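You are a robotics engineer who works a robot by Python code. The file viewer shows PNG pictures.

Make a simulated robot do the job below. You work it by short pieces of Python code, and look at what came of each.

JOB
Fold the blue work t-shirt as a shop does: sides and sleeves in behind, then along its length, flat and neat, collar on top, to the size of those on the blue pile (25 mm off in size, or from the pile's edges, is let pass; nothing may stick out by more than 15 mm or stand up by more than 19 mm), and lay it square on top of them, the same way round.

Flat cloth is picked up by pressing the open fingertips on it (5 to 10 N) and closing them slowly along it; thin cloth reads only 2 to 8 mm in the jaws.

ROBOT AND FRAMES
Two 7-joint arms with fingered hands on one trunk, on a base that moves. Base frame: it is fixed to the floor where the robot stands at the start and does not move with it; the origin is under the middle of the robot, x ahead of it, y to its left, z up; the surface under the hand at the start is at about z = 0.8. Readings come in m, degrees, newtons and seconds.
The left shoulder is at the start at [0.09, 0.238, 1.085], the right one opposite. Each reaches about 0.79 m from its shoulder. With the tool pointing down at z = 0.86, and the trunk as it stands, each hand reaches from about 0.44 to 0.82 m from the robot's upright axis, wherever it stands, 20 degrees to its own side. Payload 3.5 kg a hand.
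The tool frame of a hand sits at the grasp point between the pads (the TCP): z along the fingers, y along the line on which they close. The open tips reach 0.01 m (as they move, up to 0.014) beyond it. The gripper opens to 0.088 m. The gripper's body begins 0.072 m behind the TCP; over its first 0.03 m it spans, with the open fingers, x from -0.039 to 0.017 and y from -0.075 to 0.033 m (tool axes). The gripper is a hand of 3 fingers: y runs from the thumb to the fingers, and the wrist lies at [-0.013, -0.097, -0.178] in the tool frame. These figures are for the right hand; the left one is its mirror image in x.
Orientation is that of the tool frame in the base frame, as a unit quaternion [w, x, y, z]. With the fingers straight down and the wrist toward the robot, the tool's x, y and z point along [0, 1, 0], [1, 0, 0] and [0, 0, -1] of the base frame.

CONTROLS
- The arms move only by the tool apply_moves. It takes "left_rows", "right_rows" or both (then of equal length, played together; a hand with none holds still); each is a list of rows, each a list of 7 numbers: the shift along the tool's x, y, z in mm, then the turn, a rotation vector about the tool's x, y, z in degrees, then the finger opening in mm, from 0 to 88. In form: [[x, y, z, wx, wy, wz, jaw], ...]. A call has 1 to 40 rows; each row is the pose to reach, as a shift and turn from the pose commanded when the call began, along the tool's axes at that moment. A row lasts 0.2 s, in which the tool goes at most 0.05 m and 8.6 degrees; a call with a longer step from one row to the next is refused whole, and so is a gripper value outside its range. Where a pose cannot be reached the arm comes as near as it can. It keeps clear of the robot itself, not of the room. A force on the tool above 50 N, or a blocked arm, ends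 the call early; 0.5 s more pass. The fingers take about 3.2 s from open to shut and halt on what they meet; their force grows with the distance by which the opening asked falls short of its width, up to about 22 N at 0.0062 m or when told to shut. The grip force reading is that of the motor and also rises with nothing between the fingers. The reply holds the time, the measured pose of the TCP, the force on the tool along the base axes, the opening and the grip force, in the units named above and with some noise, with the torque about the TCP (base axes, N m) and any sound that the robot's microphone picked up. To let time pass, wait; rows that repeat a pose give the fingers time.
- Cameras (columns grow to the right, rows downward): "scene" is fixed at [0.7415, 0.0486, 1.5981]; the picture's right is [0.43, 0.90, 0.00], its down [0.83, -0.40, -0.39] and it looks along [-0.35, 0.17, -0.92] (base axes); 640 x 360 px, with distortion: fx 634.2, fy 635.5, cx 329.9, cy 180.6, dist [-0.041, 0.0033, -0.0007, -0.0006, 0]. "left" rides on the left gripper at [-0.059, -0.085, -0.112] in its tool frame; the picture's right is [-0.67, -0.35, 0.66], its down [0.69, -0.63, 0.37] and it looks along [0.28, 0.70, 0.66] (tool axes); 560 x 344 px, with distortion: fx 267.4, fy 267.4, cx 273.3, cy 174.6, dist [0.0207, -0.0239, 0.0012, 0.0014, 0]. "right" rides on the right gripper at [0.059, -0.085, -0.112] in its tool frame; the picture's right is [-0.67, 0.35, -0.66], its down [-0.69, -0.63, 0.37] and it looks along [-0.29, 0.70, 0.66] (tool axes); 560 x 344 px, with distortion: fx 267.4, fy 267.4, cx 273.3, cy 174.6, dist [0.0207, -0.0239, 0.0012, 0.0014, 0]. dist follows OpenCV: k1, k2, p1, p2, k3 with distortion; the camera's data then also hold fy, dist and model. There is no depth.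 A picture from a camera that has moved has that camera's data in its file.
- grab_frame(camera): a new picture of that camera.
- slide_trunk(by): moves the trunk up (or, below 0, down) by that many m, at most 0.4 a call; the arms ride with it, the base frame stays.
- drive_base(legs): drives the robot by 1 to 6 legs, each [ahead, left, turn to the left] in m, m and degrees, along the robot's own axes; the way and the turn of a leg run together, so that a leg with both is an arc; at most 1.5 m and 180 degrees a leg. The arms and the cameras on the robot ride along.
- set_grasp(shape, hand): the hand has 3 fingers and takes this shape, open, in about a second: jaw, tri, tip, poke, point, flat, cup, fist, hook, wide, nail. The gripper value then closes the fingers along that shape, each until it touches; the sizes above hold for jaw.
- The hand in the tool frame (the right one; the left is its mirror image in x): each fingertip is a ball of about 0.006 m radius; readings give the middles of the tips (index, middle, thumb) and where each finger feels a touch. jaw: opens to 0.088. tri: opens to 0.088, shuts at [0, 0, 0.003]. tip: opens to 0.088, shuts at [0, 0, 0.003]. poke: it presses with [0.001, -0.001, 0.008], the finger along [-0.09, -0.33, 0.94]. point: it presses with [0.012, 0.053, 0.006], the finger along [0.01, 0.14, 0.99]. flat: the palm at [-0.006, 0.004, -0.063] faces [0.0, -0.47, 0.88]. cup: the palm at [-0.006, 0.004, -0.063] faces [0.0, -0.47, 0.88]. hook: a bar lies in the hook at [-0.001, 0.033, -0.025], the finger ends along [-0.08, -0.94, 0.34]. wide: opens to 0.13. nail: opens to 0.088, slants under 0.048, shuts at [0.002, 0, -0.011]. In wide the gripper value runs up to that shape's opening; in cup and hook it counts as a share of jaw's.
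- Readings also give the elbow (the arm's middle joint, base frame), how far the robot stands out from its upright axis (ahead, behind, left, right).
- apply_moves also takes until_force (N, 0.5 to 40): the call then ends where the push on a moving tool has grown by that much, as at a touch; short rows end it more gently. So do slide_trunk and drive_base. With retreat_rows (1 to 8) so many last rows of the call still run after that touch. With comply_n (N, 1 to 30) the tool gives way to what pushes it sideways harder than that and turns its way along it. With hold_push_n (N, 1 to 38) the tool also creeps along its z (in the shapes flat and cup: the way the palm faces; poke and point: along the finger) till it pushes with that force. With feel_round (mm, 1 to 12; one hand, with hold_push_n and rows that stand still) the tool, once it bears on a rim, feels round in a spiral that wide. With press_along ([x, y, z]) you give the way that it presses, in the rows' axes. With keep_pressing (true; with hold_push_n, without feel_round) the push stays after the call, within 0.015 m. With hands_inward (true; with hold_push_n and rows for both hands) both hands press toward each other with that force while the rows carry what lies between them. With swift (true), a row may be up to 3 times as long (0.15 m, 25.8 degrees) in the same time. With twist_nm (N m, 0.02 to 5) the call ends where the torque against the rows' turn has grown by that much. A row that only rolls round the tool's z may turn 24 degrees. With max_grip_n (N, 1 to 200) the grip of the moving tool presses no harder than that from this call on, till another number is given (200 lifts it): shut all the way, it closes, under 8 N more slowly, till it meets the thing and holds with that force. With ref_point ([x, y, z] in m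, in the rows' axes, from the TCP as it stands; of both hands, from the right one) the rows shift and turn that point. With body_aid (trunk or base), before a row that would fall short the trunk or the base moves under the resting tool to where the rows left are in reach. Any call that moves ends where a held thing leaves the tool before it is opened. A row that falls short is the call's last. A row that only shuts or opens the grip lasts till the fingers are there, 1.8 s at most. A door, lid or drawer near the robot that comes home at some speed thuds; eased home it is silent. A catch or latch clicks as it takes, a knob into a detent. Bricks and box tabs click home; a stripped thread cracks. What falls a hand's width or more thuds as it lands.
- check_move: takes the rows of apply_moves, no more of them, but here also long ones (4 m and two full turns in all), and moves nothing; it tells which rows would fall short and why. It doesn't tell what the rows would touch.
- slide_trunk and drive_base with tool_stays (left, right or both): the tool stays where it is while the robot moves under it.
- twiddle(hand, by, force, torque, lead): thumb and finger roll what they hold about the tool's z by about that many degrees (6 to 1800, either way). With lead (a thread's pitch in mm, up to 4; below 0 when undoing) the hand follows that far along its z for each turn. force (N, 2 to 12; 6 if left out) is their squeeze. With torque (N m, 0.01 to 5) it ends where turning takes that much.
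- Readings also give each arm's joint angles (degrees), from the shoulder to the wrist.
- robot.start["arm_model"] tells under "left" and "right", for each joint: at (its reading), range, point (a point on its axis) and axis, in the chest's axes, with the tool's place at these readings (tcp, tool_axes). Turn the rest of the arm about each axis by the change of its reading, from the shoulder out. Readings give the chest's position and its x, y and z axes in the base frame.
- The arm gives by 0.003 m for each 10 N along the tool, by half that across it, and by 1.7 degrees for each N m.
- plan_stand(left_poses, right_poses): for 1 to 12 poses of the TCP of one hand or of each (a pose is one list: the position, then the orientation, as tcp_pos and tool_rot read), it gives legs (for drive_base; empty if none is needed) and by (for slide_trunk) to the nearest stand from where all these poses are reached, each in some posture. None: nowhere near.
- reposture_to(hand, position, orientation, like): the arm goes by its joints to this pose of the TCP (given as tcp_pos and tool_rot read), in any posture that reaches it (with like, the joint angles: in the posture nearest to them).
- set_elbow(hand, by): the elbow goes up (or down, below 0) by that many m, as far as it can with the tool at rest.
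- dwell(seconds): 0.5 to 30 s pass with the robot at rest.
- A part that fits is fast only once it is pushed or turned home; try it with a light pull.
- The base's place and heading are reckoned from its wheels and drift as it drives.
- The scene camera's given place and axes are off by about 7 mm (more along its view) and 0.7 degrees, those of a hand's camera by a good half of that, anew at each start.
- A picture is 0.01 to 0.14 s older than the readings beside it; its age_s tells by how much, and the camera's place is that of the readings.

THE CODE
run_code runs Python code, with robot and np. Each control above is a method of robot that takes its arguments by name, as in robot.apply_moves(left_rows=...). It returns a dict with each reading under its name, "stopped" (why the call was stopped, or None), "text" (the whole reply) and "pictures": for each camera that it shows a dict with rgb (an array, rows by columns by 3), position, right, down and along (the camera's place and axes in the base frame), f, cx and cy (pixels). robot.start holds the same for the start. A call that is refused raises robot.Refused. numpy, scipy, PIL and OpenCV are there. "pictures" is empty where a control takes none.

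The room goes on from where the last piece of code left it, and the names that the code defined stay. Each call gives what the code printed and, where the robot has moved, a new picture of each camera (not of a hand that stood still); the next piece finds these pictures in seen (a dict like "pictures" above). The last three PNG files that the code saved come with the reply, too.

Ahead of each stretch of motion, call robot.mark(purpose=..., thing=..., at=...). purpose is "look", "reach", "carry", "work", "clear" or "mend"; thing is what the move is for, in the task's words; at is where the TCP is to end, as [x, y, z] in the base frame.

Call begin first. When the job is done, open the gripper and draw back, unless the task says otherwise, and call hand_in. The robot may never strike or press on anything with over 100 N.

Request:
begin()

```text
The code runs in /workdir/runs/start0.
time_s: 0.0
left_tcp_pos: [0.4498, 0.3122, 1.0303]
left_tool_rot: [-0.001, 0.708, 0.706, 0.001]
left_force: [0.0, 0.0, 0.0]
left_wrist_torque: [0.0, 0.0, 0.0]
left_width: 0.0877
left_grip_force: 0.0
left_shape: jaw
left_fingertips: [[-0.0047, 0.0492, 0.0016], [0.0081, 0.0502, 0.0024], [0.0, -0.0499, 0.0013]]
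left_joint angles: [49.7, 103.0, -15.1, 130.0, 110.2, -87.1, 78.2]
left_elbow: [0.148, 0.524, 1.165]
right_tcp_pos: [0.4039, -0.0273, 1.0728]
right_tool_rot: [-0.001, 0.707, 0.707, 0.0]
right_force: [0.0, 0.0, 0.0]
right_wrist_torque: [0.0, 0.0, 0.0]
right_width: 0.0877
right_grip_force: 0.1
right_shape: jaw
right_fingertips: [[0.0052, 0.0493, 0.0021], [-0.0087, 0.0502, 0.0032], [0.0001, -0.0501, 0.0008]]
right_joint angles: [129.6, 53.1, -75.6, 126.5, -128.1, 110.1, -113.0]
right_elbow: [0.331, -0.327, 1.272]
trunk travel left (down, up): [-0.17, 0.285]
robot x, y, heading: [0.0014, 0.0001, 0.0]
stands out: [0.51, 0.23, 0.6, 0.38]
chest position: [0.0376, 0.0012, 1.089]
chest axes: [[0.9765, -0.0002, -0.2155], [0.0, 1.0, -0.0011], [0.2155, 0.0011, 0.9765]]
at 0 s; pictures: scene, right, left
```

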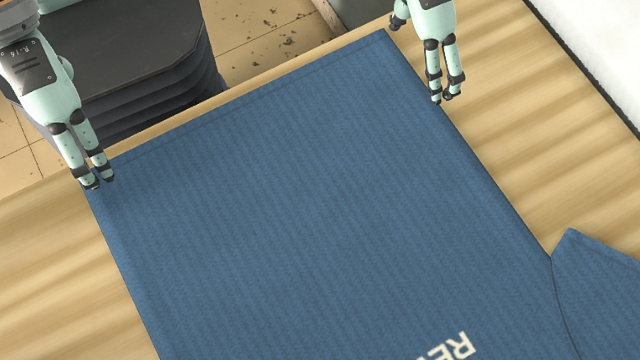

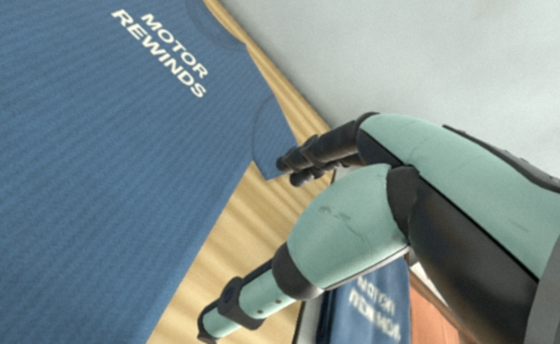

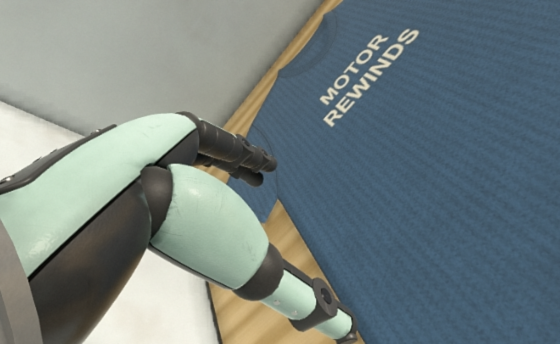

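```python
import cv2, json
from PIL import Image
print(robot.start.keys())
for k,v in robot.start['pictures'].items():
    print(k,{a:(b if a!='rgb' else b.shape) for a,b in v.items()})
print(robot.start['arm_model'])
print(robot.start['text'])
```

```text
dict_keys(['stopped', 'text', 'time_s', 'left_tcp_pos', 'left_tool_rot', 'left_force', 'left_wrist_torque', 'left_width', 'left_grip_force', 'left_shape', 'left_fingertips', 'left_joint angles', 'left_elbow', 'right_tcp_pos', 'right_tool_rot', 'right_force', 'right_wrist_torque', 'right_width', 'right_grip_force', 'right_shape', 'right_fingertips', 'right_joint angles', 'right_elbow', 'trunk travel left (down, up)', 'robot x, y, heading', 'stands out', 'chest position', 'chest axes', 'pictures', 'arm_model'])
scene {'position': array([0.7415, 0.0486, 1.5981]), 'right': array([0.4333, 0.9013, 0.    ]), 'down': array([ 0.8296, -0.3988, -0.3908]), 'along': array([-0.3522,  0.1693, -0.9205]), 'f': 634.2, 'cx': 329.9, 'cy': 180.6, 'fy': 635.5, 'dist': array([-0.041 ,  0.0033, -0.0007, -0.0006,  0.    ]), 'model': 'radial', 'age_s': 0.08, 'rgb': (360, 640, 3)}
right {'position': array([0.32  , 0.0311, 1.1859]), 'right': array([ 0.35  , -0.6707,  0.654 ]), 'down': array([-0.6292, -0.6856, -0.3664]), 'along': array([ 0.6941, -0.2832, -0.6619]), 'f': 267.4, 'cx': 273.3, 'cy': 174.6, 'fy': 267.4, 'dist': array([ 0.0207, -0.0239,  0.0012,  0.0014,  0.    ]), 'model': 'radial', 'age_s': 0.038, 'rgb': (344, 560, 3)}
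left {'position': array([0.3644, 0.2527, 1.1423]), 'right': array([-0.3489, -0.6686, -0.6567]), 'down': array([-0.6288,  0.6865, -0.3649]), 'along': array([ 0.6949,  0.2858, -0.6599]), 'f': 267.4, 'cx': 273.3, 'cy': 174.6, 'fy': 267.4, 'dist': array([ 0.0207, -0.0239,  0.0012,  0.0014,  0.    ]), 'model': 'radial', 'age_s': 0.021, 'rgb': (344, 560, 3)}
{'left': {'at': [49.73, 103.0, -15.13, 130.03, 110.24, -87.1, 78.24], 'range': [[-66.0, 170.0], [-23.0, 147.0], [-147.0, 147.0], [2.0, 144.0], [-164.0, 164.0], [-164.0, 164.0], [-172.0, 172.0]], 'point': [[0.0364, 0.1718, 0.0008], [0.0515, 0.2371, 0.0077], [0.0565, 0.3244, 0.0303], [0.0917, 0.5228, 0.0988], [0.1625, 0.4707, 0.1374], [0.2778, 0.3221, 0.1863], [0.3197, 0.3222, 0.1507]], 'axis': [[0.0012, -0.955, -0.2966], [0.6442, -0.2261, 0.7307], [-0.0548, -0.9665, -0.2508], [0.5682, 0.1764, -0.8037], [-0.5934, 0.7645, -0.2518], [-0.9302, -0.1742, -0.3232], [-0.7623, -0.0017, 0.6473]], 'slides': [False, False, False, False, False, False, False], 'tcp': [0.4113, 0.3099, 0.034], 'tool_axes': [[0.0011, 1.0, 0.0039], [0.9757, -0.0019, 0.2192], [0.2192, 0.0036, -0.9757]]}, 'right': {'at': [129.61, 53.05, -75.58, 126.51, -128.07, 110.09, -113.02], 'range': [[-66.0, 170.0], [-23.0, 147.0], [-147.0, 147.0], [2.0, 144.0], [-164.0, 164.0], [-164.0, 164.0], [-172.0, 172.0]], 'point': [[0.0364, -0.1742, 0.0005], [0.0517, -0.232, 0.0316], [0.1079, -0.2688, 0.092], [0.2471, -0.3284, 0.2415], [0.2528, -0.2328, 0.2477], [0.2242, -0.043, 0.2171], [0.266, -0.0428, 0.1814]], 'axis': [[-0.0007, -0.9557, 0.2945], [0.6398, -0.2267, -0.7343], [0.6224, -0.4076, 0.6682], [-0.732, -0.0007, 0.6813], [-0.1475, 0.9765, -0.1574], [-0.1364, 0.3418, -0.9298], [0.7612, 0.0029, -0.6485]], 'slides': [False, False, False, False, False, False, False], 'tcp':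 [0.3574, -0.0297, 0.0647], 'tool_axes': [[-0.0009, 1.0, 0.0035], [0.976, 0.0001, 0.2176], [0.2176, 0.0036, -0.976]]}}
time_s: 0.0
left_tcp_pos: [0.4498, 0.3122, 1.0303]
left_tool_rot: [-0.001, 0.708, 0.706, 0.001]
left_force: [0.0, 0.0, 0.0]
left_wrist_torque: [0.0, 0.0, 0.0]
left_width: 0.0877
left_grip_force: 0.0
left_shape: jaw
left_fingertips: [[-0.0047, 0.0492, 0.0016], [0.0081, 0.0502, 0.0024], [0.0, -0.0499, 0.0013]]
left_joint angles: [49.7, 103.0, -15.1, 130.0, 110.2, -87.1, 78.2]
left_elbow: [0.148, 0.524, 1.165]
right_tcp_pos: [0.4039, -0.0273, 1.0728]
right_tool_rot: [-0.001, 0.707, 0.707, 0.0]
right_force: [0.0, 0.0, 0.0]
right_wrist_torque: [0.0, 0.0, 0.0]
right_width: 0.0877
right_grip_force: 0.1
right_shape: jaw
right_fingertips: [[0.0052, 0.0493, 0.0021], [-0.0087, 0.0502, 0.0032], [0.0001, -0.0501, 0.0008]]
right_joint angles: [129.6, 53.1, -75.6, 126.5, -128.1, 110.1, -113.0]
right_elbow: [0.331, -0.327, 1.272]
trunk travel left (down, up): [-0.17, 0.285]
robot x, y, heading: [0.0014, 0.0001, 0.0]
stands out: [0.51, 0.23, 0.6, 0.38]
chest position: [0.0376, 0.0012, 1.089]
chest axes: [[0.9765, -0.0002, -0.2155], [0.0, 1.0, -0.0011], [0.2155, 0.0011, 0.9765]]
at 0 s; pictures: none, as the robot has not moved
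```

```python
from scipy.spatial.transform import Rotation as Rot
def Kof(c): return np.array([[c['f'],0,c['cx']],[0,c.get('fy',c['f']),c['cy']],[0,0,1.]])
def Rof(c): return np.array([c['right'],c['down'],c['along']])
def proj(c,P):
    P=np.asarray(P,float).reshape(-1,3)
    Q=(P-c['position'])@Rof(c).T
    z=Q[:,2]; x=Q[:,0]/z; y=Q[:,1]/z
    k1,k2,p1,p2,k3=c['dist']; r2=x*x+y*y
    d=1+k1*r2+k2*r2*r2+k3*r2**3
    xd=x*d+2*p1*x*y+p2*(r2+2*x*x); yd=y*d+p1*(r2+2*y*y)+2*p2*x*y
    uv=np.stack([xd*c['f']+c['cx'],yd*c.get('fy',c['f'])+c['cy']],1)
    uv[(z<=0.01)|(r2>2.2)]=-1000
    return uv
def ray(c,u,v):
    n=cv2.undistortPoints(np.array([[[u,v]]],float),Kof(c),np.array(c['dist']))[0,0]
    d=np.array([n[0],n[1],1.])@Rof(c)
    return d/np.linalg.norm(d)
def onz(c,u,v,z=0.8):
    d=ray(c,u,v); return c['position']+d*(z-c['position'][2])/d[2]
def topview(c,z=0.8,xr=(0.1,1.2),yr=(-0.9,0.8),s=0.002,grid=0.1):
    xs=np.arange(xr[1],xr[0],-s); ys=np.arange(yr[1],yr[0],-s)
    X,Y=np.meshgrid(xs,ys,indexing='ij')
    uv=proj(c,np.stack([X.ravel(),Y.ravel(),np.full(X.size,z)],1)).reshape(*X.shape,2).astype(np.float32)
    im=cv2.remap(c['rgb'],uv[...,0],uv[...,1],cv2.INTER_CUBIC)
    im=np.ascontiguousarray(im)
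    if grid:
        ov=im.copy()
        for x in np.arange(np.ceil(xr[0]/grid)*grid,xr[1],grid):
            r=int(round((xr[1]-x)/s)); cv2.line(ov,(0,r),(im.shape[1],r),(255,255,0),1); cv2.putText(im,'%.2f'%x,(2,r-2),0,0.4,(255,60,60),1); cv2.putText(ov,'%.2f'%x,(2,r-2),0,0.4,(255,60,60),1)
        for y in np.arange(np.ceil(yr[0]/grid)*grid,yr[1],grid):
            r=int(round((yr[1]-y)/s)); cv2.line(ov,(r,0),(r,im.shape[0]),(255,255,0),1); cv2.putText(im,'%.2f'%y,(r+2,12),0,0.4,(255,60,60),1); cv2.putText(ov,'%.2f'%y,(r+2,12),0,0.4,(255,60,60),1)
        im=cv2.addWeighted(im,0.7,ov,0.3,0)
    return im
def save(im,n): Image.fromarray(im).save(n)
S0=robot.start['pictures']
for k in S0: save(topview(S0[k]),'top_%s.png'%k)
```

```text
at 0 s; pictures: top_scene.png, top_right.png, top_left.png
```

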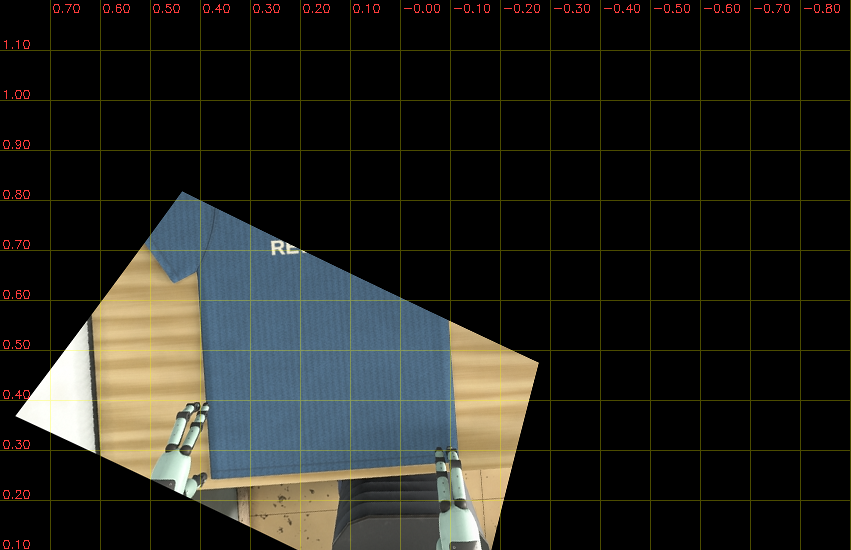

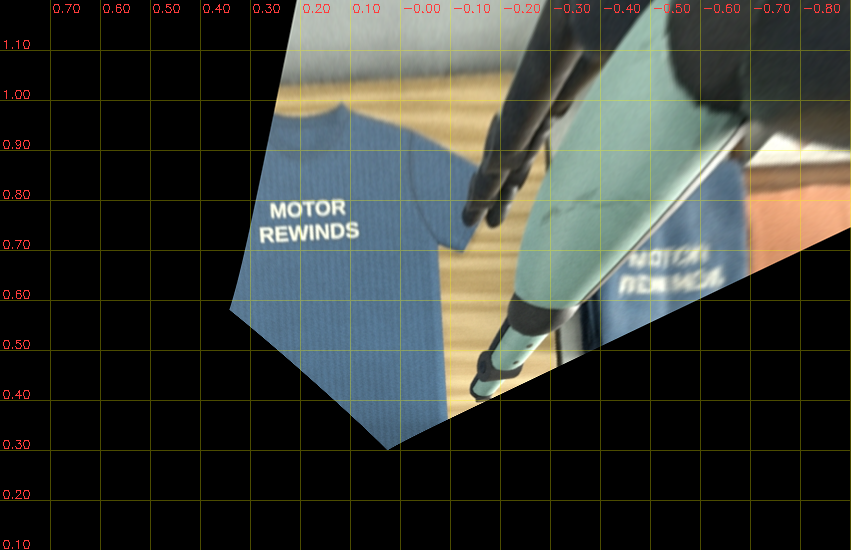

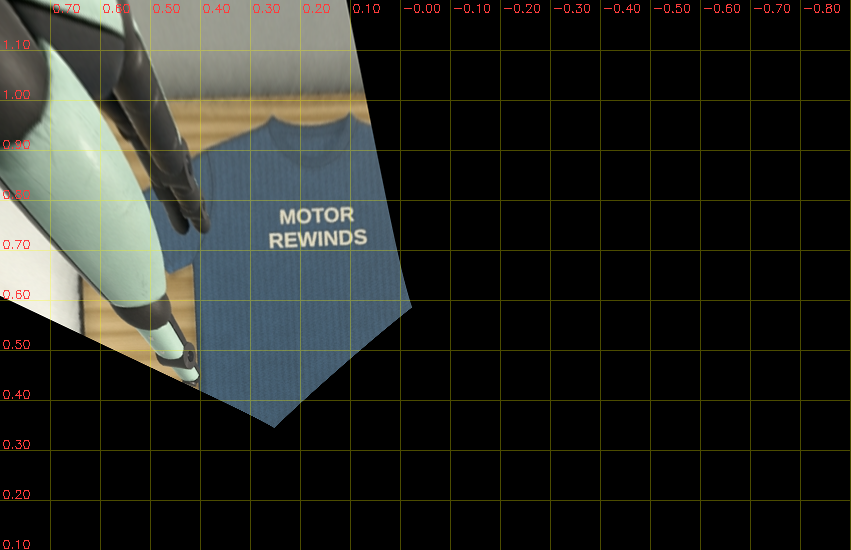

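```python
def zoom(c,box,k=3):
    u0,v0,u1,v1=box
    return cv2.resize(c['rgb'][v0:v1,u0:u1],None,fx=k,fy=k,interpolation=cv2.INTER_CUBIC)
save(zoom(S0['right'],(0,0,560,344),2),'r.png')
save(zoom(S0['left'],(0,0,560,344),2),'l.png')
save(zoom(S0['scene'],(0,0,640,360),2),'s.png')
for z in [0.79,0.8,0.81,0.82,0.83]:
    o=[]
    for k in ['left','right']:
        t=topview(S0[k],z,(0.66,0.84),(0.04,0.32),0.001,0).astype(float).mean(2)
        m=t>150
        ii,jj=np.nonzero(m)
        o.append((0.84-ii.mean()*.001,0.32-jj.mean()*.001,0.32-jj.min()*.001,0.32-jj.max()*.001))
    print(z,np.round(o,4).tolist())
```

```text
0.79 [[0.754, 0.1656, 0.262, 0.062], [0.7678, 0.1886, 0.288, 0.084]]
0.8 [[0.743, 0.1682, 0.262, 0.068], [0.7564, 0.1847, 0.282, 0.083]]
0.81 [[0.7319, 0.1707, 0.261, 0.073], [0.7451, 0.1808, 0.275, 0.082]]
0.82 [[0.7208, 0.1729, 0.261, 0.079], [0.7338, 0.1766, 0.269, 0.08]]
0.83 [[0.7097, 0.1756, 0.261, 0.084], [0.7225, 0.1728, 0.262, 0.079]]
at 0 s; pictures: r.png, l.png, s.png
```

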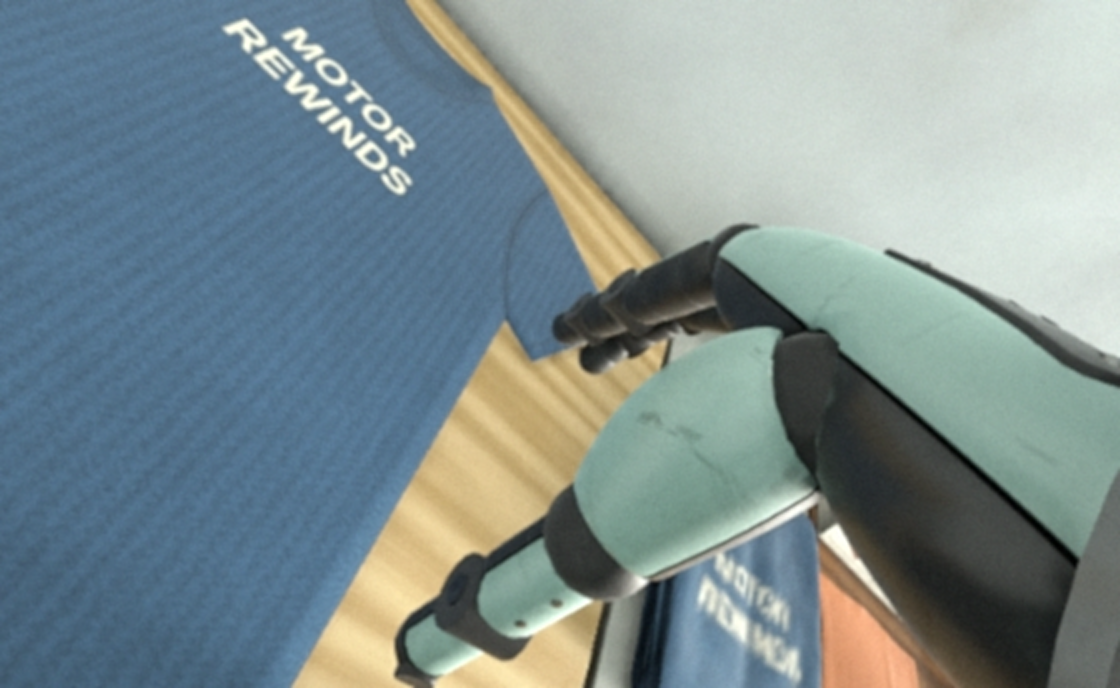

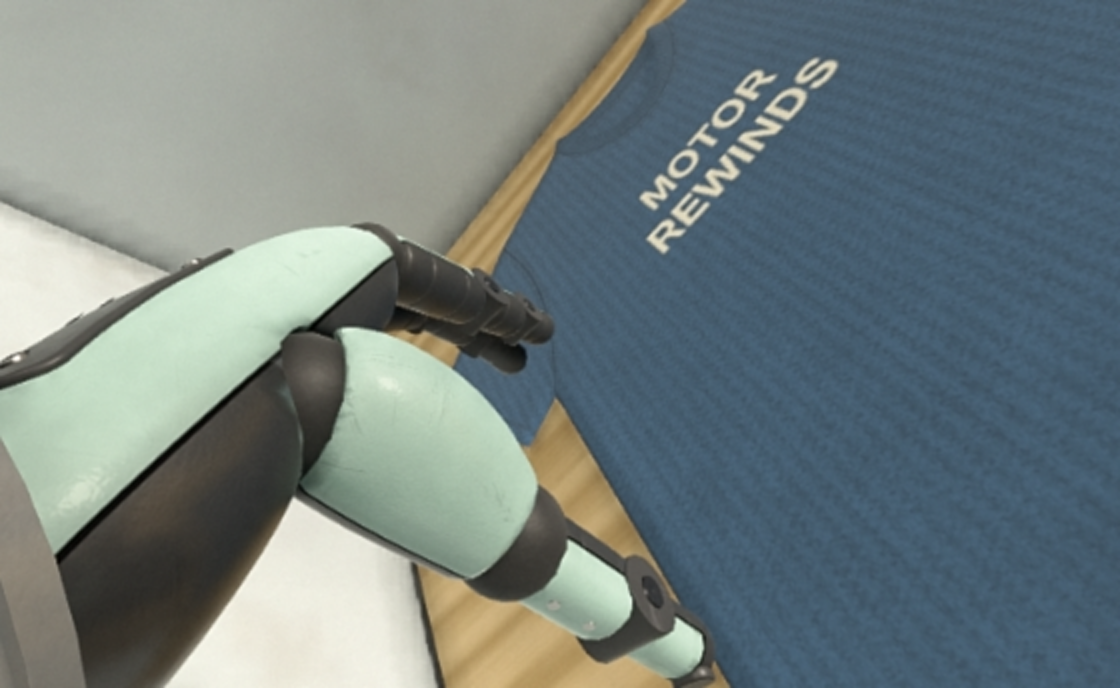

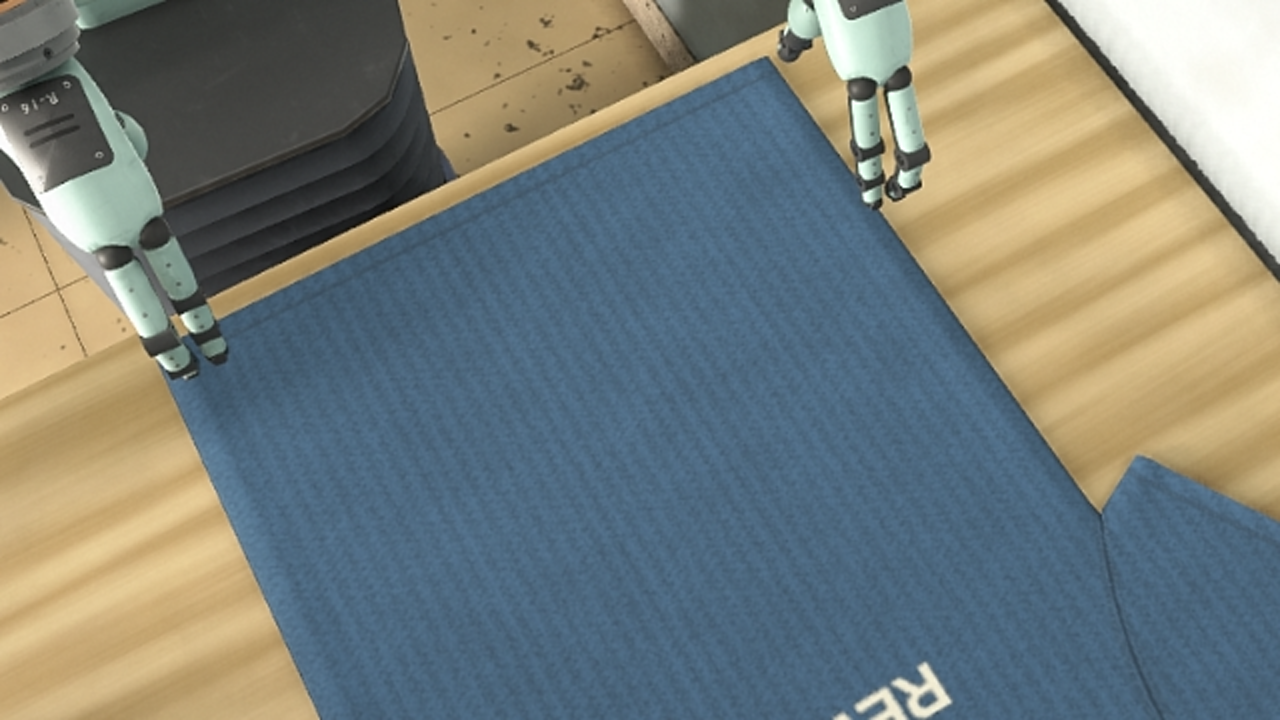

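```python
def q2R(q): return Rot.from_quat([q[1],q[2],q[3],q[0]]).as_matrix()
def R2q(R):
    x,y,z,w=Rot.from_matrix(R).as_quat(); return [float(w),float(x),float(y),float(z)]
R0=np.array([[0,1,0],[1,0,0],[0,0,-1.]]).T
def Rz(a): return Rot.from_euler('z',a,degrees=True).as_matrix()
def Ry(a): return Rot.from_euler('y',a,degrees=True).as_matrix()
def Rx(a): return Rot.from_euler('x',a,degrees=True).as_matrix()
def ori(yaw=0,pitch=0,roll=0):
    # yaw about base z, pitch: fingers tilt toward tool y (forward), roll about tool y
    return Rz(yaw)@R0@Rx(-pitch)@Ry(roll)
def pose(p,R): return [float(a) for a in p]+R2q(R)
print(ori(0,20,0)[:,2],ori(0,0,20)[:,2])
for x in [0.28,0.35,0.45,0.8,0.85,0.9,0.95,1.0]:
    r=robot.plan_stand(left_poses=[pose([x,0.32,0.805],ori())],right_poses=[pose([x,0.02,0.805],ori())])
    print(x,r['text'] if r else r)
```

```text
[ 0.34202014  0.         -0.93969262] [ 0.          0.34202014 -0.93969262]
0.28 legs: []
by: 0.1
0.35 legs: []
by: 0.0
0.45 legs: []
by: 0.0
0.8 legs: [[0.15, 0.15, 0.0]]
by: 0.0
0.85 legs: [[0.15, 0.15, 0.0]]
by: 0.0
0.9 legs: None
by: None
0.95 legs: None
by: None
1.0 legs: None
by: None
at 0 s; pictures: scene
```

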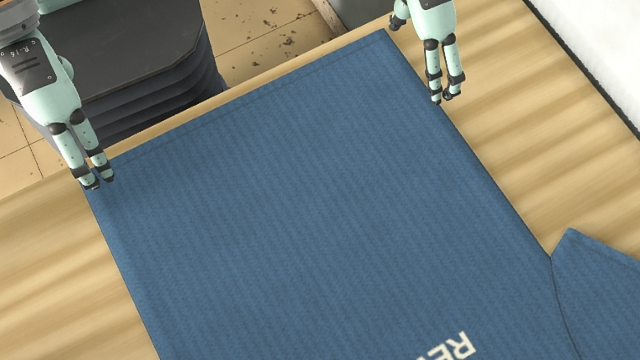

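```python
st=robot.start
cur={h:(np.array(st[h+'_tcp_pos']),q2R(st[h+'_tool_rot'])) for h in ['left','right']}
def row(h,p,R,jaw):
    p0,Rc=cur[h]
    return [float(a) for a in (Rc.T@(np.array(p)-p0)*1000)]+[float(a) for a in Rot.from_matrix(Rc.T@R).as_rotvec(degrees=True)]+[float(jaw)]
for p,R in [([0.8,0.02,0.805],ori()),([0.9,0.02,0.805],ori(0,30)),([0.9,0.02,0.805],ori(90,0,-40)),([0.28,0.02,0.805],ori(90,0,0)),([0.28,0.02,0.805],ori(0,0,0))]:
    r=robot.check_move(right_rows=[row('right',p,R,88)])
    print(p,np.round(R[:,2],2),r['text'])
print(r.keys())
for x in [0.9,0.95,1.0]:
  for pit in [20,40]:
    r=robot.plan_stand(left_poses=[pose([x,0.32,0.805],ori(0,pit))],right_poses=[pose([x,0.02,0.805],ori(0,pit))])
    print(x,pit,r['text'].replace('\n',' '))
    r=robot.plan_stand(left_poses=[pose([x,0.32,0.805],ori(-90,0,pit))],right_poses=[pose([x,0.02,0.805],ori(90,0,-pit))])
    print(x,'side',pit,r['text'].replace('\n',' '))
```

```text
[0.8, 0.02, 0.805] [ 0.  0. -1.] right hand would fall short: row 1 (row 1: the arm is stretched; short by 0.081 m and 0.0 degrees; the last pose is in reach with the trunk moved by -0.15 m; with body_aid the robot looks for a place from which the rows are in reach)
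right fingertips at the last pose, as now bent (base frame): [[0.848, 0.024, 0.805], [0.849, 0.01, 0.804], [0.749, 0.019, 0.806]]
[0.9, 0.02, 0.805] [ 0.5   0.   -0.87] right hand would fall short: row 1 (row 1: the arm is stretched; short by 0.125 m and 7.0 degrees; no clear posture reaches the last pose from here; it does with the base 0.1 m ahead and 0.0 to the left and the trunk moved by -0.15; with body_aid the robot looks for a place from which the rows are in reach)
right fingertips at the last pose, as now bent (base frame): [[0.943, 0.024, 0.83], [0.944, 0.01, 0.83], [0.856, 0.019, 0.781]]
[0.9, 0.02, 0.805] [ 0.64 -0.   -0.77] right hand would fall short: row 1 (row 1: joint 7 at its end (1 is at the shoulder); short by 0.206 m and 35.0 degrees; no clear posture reaches the last pose from here; it does with the base 0.1 m ahead and 0.0 to the left and the trunk moved by -0.15; with body_aid the robot looks for a place from which the rows are in reach)
right fingertips at the last pose, as now bent (base frame): [[0.897, 0.068, 0.802], [0.908, 0.069, 0.811], [0.9, -0.031, 0.806]]
[0.28, 0.02, 0.805] [ 0.  0. -1.] every row is in reach
right fingertips at the last pose, as now bent (base frame): [[0.274, 0.068, 0.804], [0.288, 0.069, 0.803], [0.279, -0.031, 0.805]]
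[0.28, 0.02, 0.805] [ 0.  0. -1.] every row is in reach
right fingertips at the last pose, as now bent (base frame): [[0.328, 0.024, 0.804], [0.329, 0.01, 0.803], [0.229, 0.019, 0.805]]
dict_keys(['stopped', 'text', 'every row is in reach', 'right fingertips at the last pose, as now bent (base frame)', 'pictures'])
0.9 20 legs: [[0.15, 0.15, 0.0]] by: 0.0
0.9 side 20 legs: None by: None
0.9 40 legs: [[0.075, 0.15, 0.0]] by: -0.1
0.9 side 40 legs: None by: None
0.95 20 legs: None by: None
0.95 side 20 legs: None by: None
0.95 40 legs: [[0.075, 0.15, 0.0]] by: -0.1
0.95 side 40 legs: None by: None
1.0 20 legs: None by: None
1.0 side 20 legs: None by: None
1.0 40 legs: None by: None
1.0 side 40 legs: None by: None
at 0 s; pictures: scene
```

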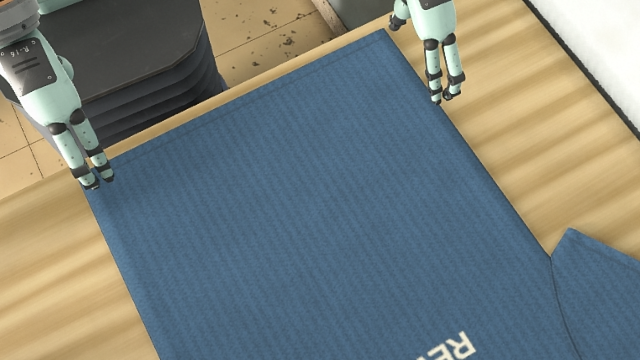

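```python
CAM={}
for h in ['left','right']:
    p,R=cur[h]; c=S0[h]
    CAM[h]=(R.T@(c['position']-p),Rof(c)@R)
    print(h,np.round(CAM[h][0],4),np.round(CAM[h][1],3))
def camat(h,p,R):
    c=dict(S0[h]); c['position']=np.array(p)+R@CAM[h][0]; M=CAM[h][1]@R.T
    c['right'],c['down'],c['along']=M; return c
pile=np.array([[0.43,-0.36,0.83],[0.86,-0.36,0.83],[0.86,-0.68,0.83],[0.43,-0.68,0.83]])
ims=[]
for p,R in [([0.42,-0.3,1.15],ori(-45)),([0.45,-0.3,1.15],ori(-50,15)),([0.42,-0.25,1.12],ori(-55,15)),([0.45,-0.40,1.2],ori(-35,5))]:
    uv=proj(camat('right',p,R),pile)
    im=S0['right']['rgb'].copy(); cv2.polylines(im,[uv.astype(np.int32)],True,(255,0,0),2); ims.append(im)
    print(robot.check_move(right_rows=[row('right',p,R,88)])['text'].split('\n')[0])
save(np.vstack([np.hstack(ims[:2]),np.hstack(ims[2:])]),'a.png')
```

```text
left [-0.0594 -0.0852 -0.1122] [[-0.671 -0.347  0.655]
 [ 0.684 -0.631  0.367]
 [ 0.286  0.694  0.661]]
right [ 0.0586 -0.0841 -0.1129] [[-0.67   0.349 -0.655]
 [-0.686 -0.629  0.366]
 [-0.284  0.695  0.661]]
every row is in reach
every row is in reach
every row is in reach
every row is in reach
at 0 s; pictures: scene, a.png
```

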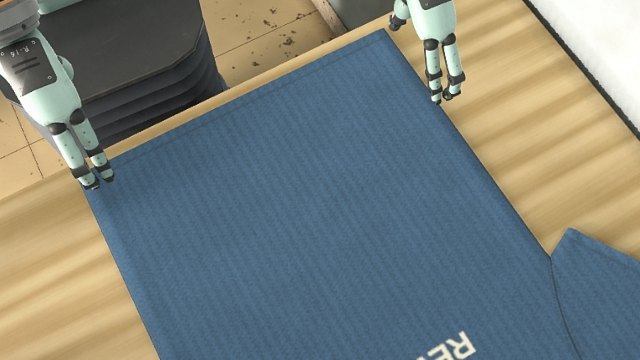

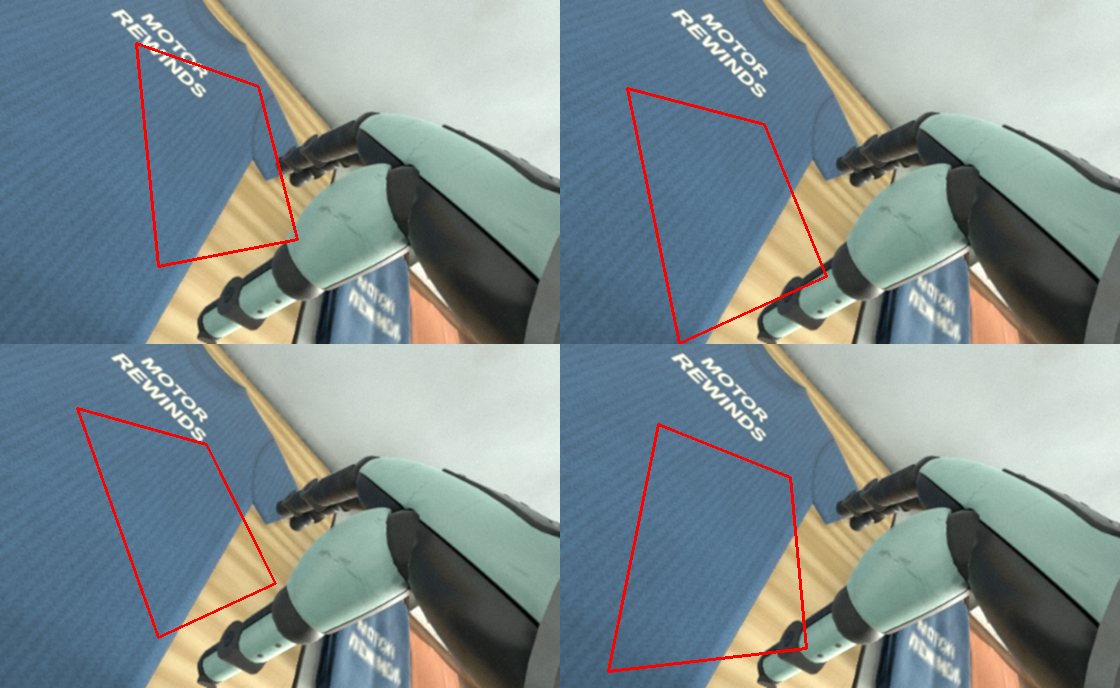

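```python
from scipy.spatial.transform import Slerp
from scipy.interpolate import PchipInterpolator, CubicSpline
jaw={'left':88.,'right':88.}
last=st
def brief(r):
    global last
    last=r
    print('t',r.get('time_s'),'stopped',r['stopped'])
    for h in ['left','right']:
        if h+'_tcp_pos' in r:
            print(h,r[h+'_tcp_pos'],'F',r.get(h+'_force'),'w',r.get(h+'_width'),'g',r.get(h+'_grip_force'),'J',r.get(h+'_joint angles'),'elb',r.get(h+'_elbow'))
    known=('time_s','left_','right_','trunk travel','stands out','chest axes')
    for l in r['text'].split('\n'):
        if not l.startswith(known) or 'touch' in l: print('  |',l)
def sync(r,hs=('left','right')):
    for h in hs: cur[h]=(np.array(r[h+'_tcp_pos']),q2R(r[h+'_tool_rot']))
def path(h,wps,n,ease=True):
    # wps: list of (p,R,jaw); smooth path from the commanded pose through them, n rows
    P=np.array([cur[h][0]]+[np.array(w[0],float) for w in wps]); Rs=Rot.from_matrix([cur[h][1]]+[w[1] for w in wps]); J=[jaw[h]]+[w[2] for w in wps]
    d=np.linalg.norm(np.diff(P,axis=0),axis=1)+0.25*(Rs[:-1].inv()*Rs[1:]).magnitude()+1e-4
    s=np.r_[0,np.cumsum(d)]/d.sum()
    t=np.arange(1,n+1)/n
    if ease: t=0.5*t+0.5*(3*t*t-2*t**3)
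    t=np.clip(t,0,1); s[-1]=1
    pp=PchipInterpolator(s,P)(t); rr=Slerp(s,Rs)(t).as_matrix(); jj=np.interp(t,s,J)
    return list(zip(pp,rr,jj))
def steps(h,L):
    P=np.array([cur[h][0]]+[l[0] for l in L]); Rs=Rot.from_matrix([cur[h][1]]+[l[1] for l in L])
    return np.linalg.norm(np.diff(P,axis=0),axis=1).max(), np.degrees((Rs[:-1].inv()*Rs[1:]).magnitude().max())
def mk(L=None,R=None):
    a={}
    if L is not None: a['left_rows']=[row('left',*x) for x in L]
    if R is not None: a['right_rows']=[row('right',*x) for x in R]
    return a
def chk(L=None,R=None):
    r=robot.check_move(**mk(L,R)); print('\n'.join(l for l in r['text'].split('\n') if 'fingertips' not in l)); return r
def play(L=None,R=None,**kw):
    r=robot.apply_moves(**mk(L,R),**kw)
    for h,X in (('left',L),('right',R)):
        if X is None: continue
        jaw[h]=float(X[-1][2])
        if r['stopped'] or 'hold_push_n' in kw or 'comply_n' in kw or np.linalg.norm(np.array(r[h+'_tcp_pos'])-X[-1][0])>0.006: sync(r,[h])
        else: cur[h]=(np.array(X[-1][0]),np.array(X[-1][1]))
    brief(r); return r
L=path('right',[([0.43,-0.30,1.14],ori(-48,8),88)],9)
print(steps('right',L))
robot.mark(purpose='look',thing='the blue pile',at=[0.43,-0.30,1.14])
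r=play(R=L)
P1=robot.grab_frame(camera='right')['pictures']['right']
save(topview(P1,0.82,(0.2,1.1),(-1.0,0.1),0.0015),'a.png')
save(zoom(P1,(0,0,560,344),2),'b.png')
```

```text
(np.float64(0.03907937588988288), np.float64(6.739070138419406))
t 2.9 stopped None
left [0.4498, 0.3114, 1.0304] F [-0.3, 1.8, 0.3] w 0.0877 g 0.1 J [49.8, 102.8, -15.2, 129.9, 110.3, -87.2, 78.2] elb [0.149, 0.524, 1.164]
right [0.4292, -0.3016, 1.1411] F [0.2, -1.9, -1.8] w 0.0877 g 0.1 J [148.4, 89.9, -100.0, 127.7, -145.3, 137.8, -128.4] elb [0.192, -0.468, 1.271]
  | right joints allow a turn about the tool's z of: [280.0, -60.0]
  | robot x, y, heading: [0.0014, 0.0001, 0.0]
  | chest position: [0.0372, 0.0003, 1.089]
at 3 s; pictures: scene, right, a.png, b.png
```

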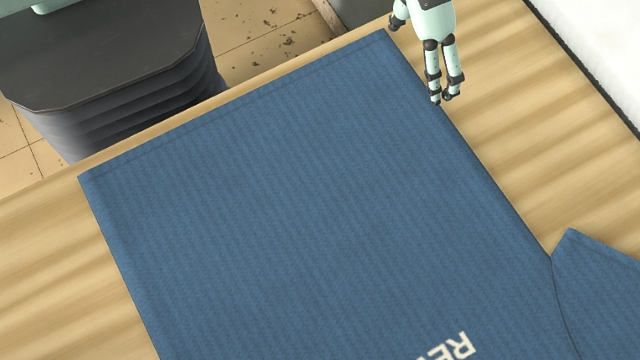

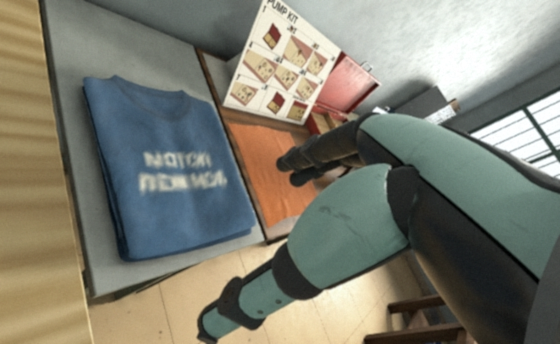

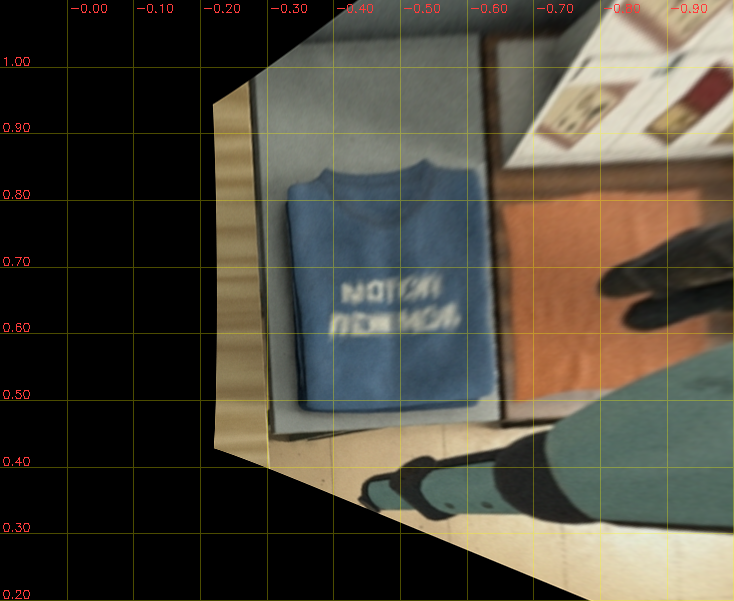

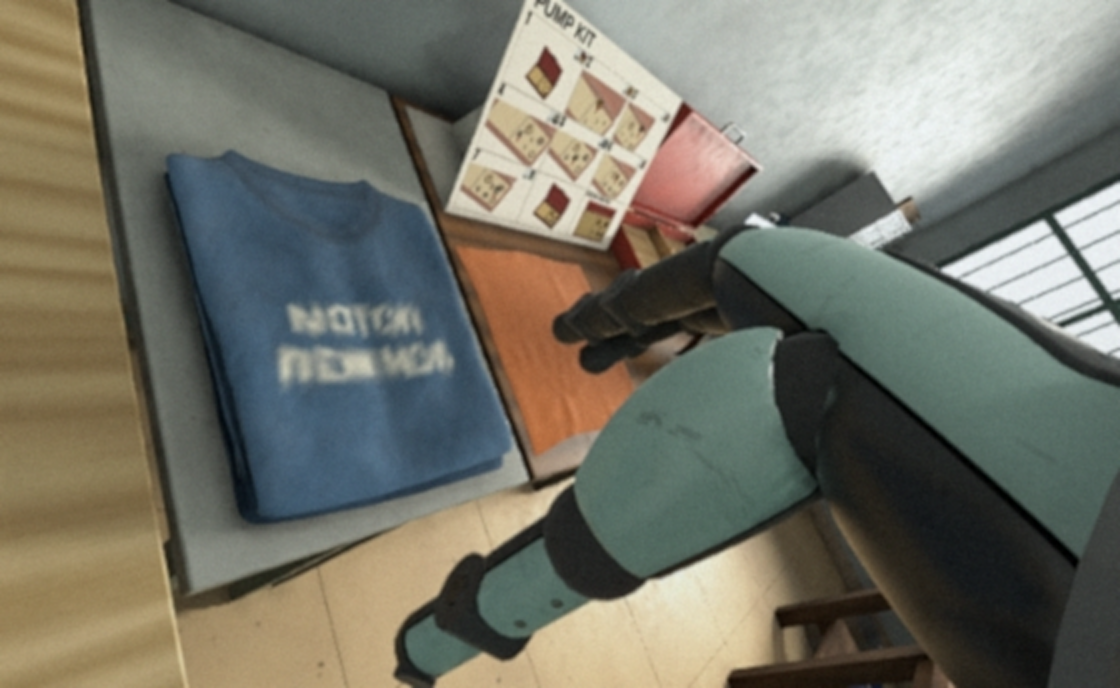

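```python
for z in [0.70,0.74,0.76,0.78,0.8,0.82,0.84]:
    o=[]
    for c in [S0['right'],P1]:
        t=topview(c,z,(0.5,0.85),(-0.8,-0.35),0.001,0).astype(float)
        m=(t[...,0]>135)&(t[...,2]>135)&(np.abs(t[...,0]-t[...,2])<30)
        m=m.astype(np.uint8)
        md=cv2.dilate(m,np.ones((15,15),np.uint8))
        n,lab,stt,cen=cv2.connectedComponentsWithStats(md)
        # blob nearest to the expected print
        e=onz(c,*( (377,308) if c is S0['right'] else (182,172)),z)
        k=1+np.argmin([np.hypot(0.85-cen[i][1]*.001-e[0],-0.35-cen[i][0]*.001-e[1]) for i in range(1,n)])
        ii,jj=np.nonzero((lab==k)&(m>0))
        o.append((0.85-ii.mean()*.001,-0.35-jj.mean()*.001,(jj.max()-jj.min())*.001))
    print(z,np.round(o,4).tolist())
a=topview(S0['right'],0.79,(0.4,1.0),(-0.8,-0.25),0.001,0.05); b=topview(P1,0.79,(0.4,1.0),(-0.8,-0.25),0.001,0.05)
save(np.hstack([a,b]),'a.png')
```

```text
0.7 [[0.7358, -0.6205, 0.387], [0.7433, -0.5927, 0.005]]
0.74 [[0.7125, -0.5741, 0.378], [0.7186, -0.5628, 0.005]]
0.76 [[0.7033, -0.5501, 0.36], [0.7058, -0.548, 0.005]]
0.78 [[0.6993, -0.5312, 0.333], [0.6895, -0.5021, 0.156]]
0.8 [[0.6983, -0.5162, 0.298], [0.6751, -0.4629, 0.095]]
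0.82 [[0.6921, -0.4967, 0.263], [0.6175, -0.4822, 0.193]]
0.84 [[0.6853, -0.4776, 0.247], [0.6076, -0.4683, 0.183]]
at 3 s; pictures: a.png
```

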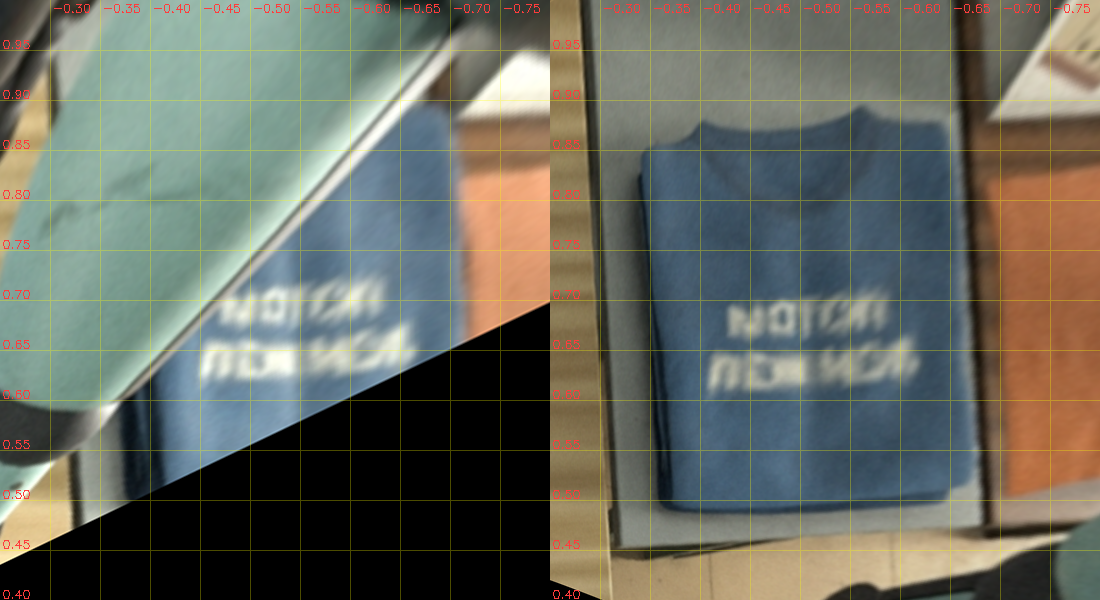

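```python
def ps(l,r):
    a={}
    if l: a['left_poses']=l
    if r: a['right_poses']=r
    return robot.plan_stand(**a)['text'].replace('\n',' ')
for x,y in [(0.5,1.0),(0.5,-0.6),(0.0,0.17),(-0.3,0.17),(0.7,-0.5),(0.85,-0.5),(1.0,-0.5)]:
    print(x,y,ps([pose([x,y+0.15,0.85],ori())],[pose([x,y-0.15,0.85],ori())]))
for y0,y1 in [(0.28,0.32),(-0.015,0.025)]:
  for xf in [0.85,0.9]:
    for tl in [0,25,45]:
        print('L near/R far',y0,xf,tl,ps([pose([0.30,y0,0.805],ori(94))],[pose([xf,y1,0.805],ori(94,0,-tl))]),'| R near/L far',ps([pose([xf,y1,0.805],ori(-86,0,tl))],[pose([0.30,y0,0.805],ori(-86))]))
sc=seen['scene']
for z in [0.5,0.6,0.65,0.7,0.75]:
    print(z,[np.round(onz(sc,u,v,z)[:2],3).tolist() for u,v in [(0,88),(22,110),(50,112),(180,66),(196,46),(203,22)]])
```

```text
0.5 1.0 legs: None by: None
0.5 -0.6 legs: [[0.0, -0.3, 0.0]] by: -0.1
0.0 0.17 legs: [[0.15, 0.0, 0.0]] by: 0.0
-0.3 0.17 legs: [[-0.075, 0.075, 0.0]] by: 0.0
0.7 -0.5 legs: [[0.075, -0.525, 0.0]] by: 0.0
0.85 -0.5 legs: [[0.225, -0.525, 0.0]] by: 0.0
1.0 -0.5 legs: [[0.225, -0.525, 0.0]] by: -0.1
L near/R far 0.28 0.85 0 legs: None by: None | R near/L far legs: None by: None
L near/R far 0.28 0.85 25 legs: [[0.075, 0.075, 0.0], [0.0, 0.0, 60.0]] by: 0.0 | R near/L far legs: None by: None
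L near/R far 0.28 0.85 45 legs: [[0.075, 0.075, 0.0], [0.0, 0.0, 60.0]] by: 0.0 | R near/L far legs: [[0.075, 0.3, 0.0], [0.0, 0.0, -15.0]] by: 0.0
L near/R far 0.28 0.9 0 legs: None by: None | R near/L far legs: None by: None
L near/R far 0.28 0.9 25 legs: None by: None | R near/L far legs: None by: None
L near/R far 0.28 0.9 45 legs: [[0.075, 0.075, 0.0], [0.0, 0.0, 60.0]] by: 0.0 | R near/L far legs: None by: None
L near/R far -0.015 0.85 0 legs: None by: None | R near/L far legs: [[0.075, 0.225, 0.0], [0.0, 0.0, -60.0]] by: 0.0
L near/R far -0.015 0.85 25 legs: [[0.225, -0.6, 0.0], [0.0, 0.0, 90.0]] by: -0.1 | R near/L far legs: [[0.075, 0.225, 0.0], [0.0, 0.0, -60.0]] by: 0.0
L near/R far -0.015 0.85 45 legs: [[0.075, -0.075, 0.0], [0.0, 0.0, 30.0]] by: 0.0 | R near/L far legs: [[0.075, 0.075, 0.0], [0.0, 0.0, -30.0]] by: 0.0
L near/R far -0.015 0.9 0 legs: None by: None | R near/L far legs: None by: None
L near/R far -0.015 0.9 25 legs: [[0.225, -0.6, 0.0], [0.0, 0.0, 90.0]] by: -0.1 | R near/L far legs: [[0.075, 0.225, 0.0], [0.0, 0.0, -60.0]] by: 0.0
L near/R far -0.015 0.9 45 legs: [[0.225, -0.6, 0.0], [0.0, 0.0, 90.0]] by: -0.1 | R near/L far legs: [[0.075, 0.225, 0.0], [0.0, 0.0, -60.0]] by: 0.0
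0.5 [[-0.152, -0.264], [-0.082, -0.237], [-0.053, -0.187], [-0.04, 0.084], [-0.072, 0.131], [-0.122, 0.166]]
0.6 [[-0.071, -0.236], [-0.007, -0.211], [0.02, -0.165], [0.031, 0.081], [0.002, 0.124], [-0.043, 0.156]]
0.65 [[-0.03, -0.222], [0.031, -0.198], [0.056, -0.155], [0.067, 0.08], [0.039, 0.12], [-0.004, 0.15]]
0.7 [[0.011, -0.207], [0.068, -0.185], [0.092, -0.144], [0.102, 0.078], [0.076, 0.116], [0.035, 0.145]]
0.75 [[0.052, -0.193], [0.106, -0.172], [0.128, -0.133], [0.138, 0.076], [0.113, 0.113], [0.075, 0.14]]
at 3 s; pictures: scene
```

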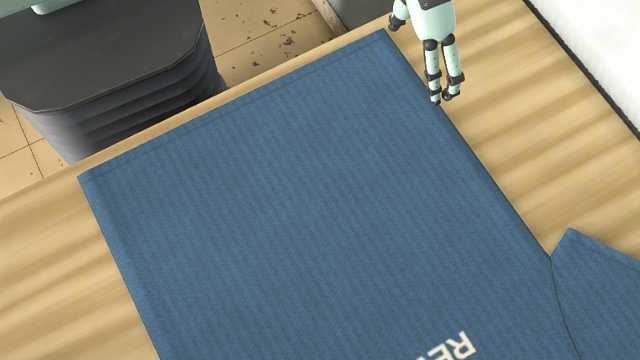

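```python
from scipy.optimize import least_squares
AM=robot.start['arm_model']
def rotm(a,t):
    K=np.array([[0,-a[2],a[1]],[a[2],0,-a[0]],[-a[1],a[0],0]]); return np.eye(3)+np.sin(t)*K+(1-np.cos(t))*K@K
MD={h:(np.array(AM[h]['at']),np.array(AM[h]['point']),np.array(AM[h]['axis'])/np.linalg.norm(AM[h]['axis'],axis=1)[:,None],np.array(AM[h]['tcp']),Rot.from_matrix(np.array(AM[h]['tool_axes']).T).as_matrix(),np.array(AM[h]['range'])) for h in AM}
def fk(h,q,full=False):
    at,pt,ax,tcp,TA,rg=MD[h]
    R=np.eye(3); t=np.zeros(3); pts=[]; axs=[]
    for i in range(7):
        pts.append(R@pt[i]+t); axs.append(R@ax[i])
        Ri=rotm(ax[i],np.radians(q[i]-at[i])); ti=pt[i]-Ri@pt[i]
        t=R@ti+t; R=R@Ri
    if full: return R@tcp+t,R@TA,np.array(pts),np.array(axs)
    return R@tcp+t,R@TA
def chest(r): return np.array(r['chest position']),np.array(r['chest axes']).T
cp,cR=chest(last)
p,R=fk('right',last['right_joint angles']); print(cp+cR@p,last['right_tcp_pos'],np.degrees(Rot.from_matrix((cR@R).T@q2R(last['right_tool_rot'])).magnitude()))
def ik(h,p,R,ch,q0,it=40,marg=3):
    cp,cR=ch; pl=cR.T@(np.array(p)-cp); Rl=cR.T@R; rg=MD[h][5]; q=np.array(q0,float)
    for k in range(it):
        a,B,pts,axs=fk(h,q,True)
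        e=np.r_[pl-a,0.3*Rot.from_matrix(Rl@B.T).as_rotvec()]
        if np.linalg.norm(e)<2e-4: break
        J=np.vstack([np.cross(axs,a-pts).T,0.3*axs.T])
        w=np.ones(7)
        for _ in range(3):
            Jw=J*w; dq=np.degrees(w*(Jw.T@np.linalg.solve(Jw@Jw.T+4e-4*np.eye(6),e)))
            bad=((q>=rg[:,1]-marg-1e-6)&(dq>0))|((q<=rg[:,0]+marg+1e-6)&(dq<0))
            if not bad.any(): break
            w[bad]=0
        m=np.abs(dq).max()
        if m>15: dq*=15/m
        q=np.clip(q+dq,rg[:,0]+marg,rg[:,1]-marg)
    a,B,pts,axs=fk(h,q,True)
    return q,np.linalg.norm(pl-a),np.degrees(Rot.from_matrix(Rl@B.T).magnitude()),cp+cR@pts[3]
# fingertips in the scene picture
sc0=S0['scene']; im=zoom(sc0,(0,0,640,360),1).copy()
big=cv2.resize(sc0['rgb'],None,fx=6,fy=6,interpolation=cv2.INTER_CUBIC)
TIP={}
for h in ['left','right']:
    p=np.array(st[h+'_tcp_pos']); R=q2R(st[h+'_tool_rot'])
    TIP[h]=p+np.array(st[h+'_fingertips'])@R.T
    uv=proj(sc0,TIP[h]); print(h,uv.round(1).tolist())
    for u,v in uv: cv2.circle(big,(int((u+.5)*6),int((v+.5)*6)),int(6*634*0.006/0.6),(255,0,0),1)
save(np.hstack([big[0:130*6,370*6:480*6],big[90*6:220*6,40*6:140*6]]),'a.png')
```

```text
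[ 0.42552095 -0.3027663   1.14346936] [0.4292, -0.3016, 1.1411] 0.2595426266958871
left [[454.0, 101.1], [465.0, 97.7], [412.2, 27.7]]
right [[122.7, 175.2], [108.8, 182.6], [84.9, 91.4]]
at 3 s; pictures: a.png
```

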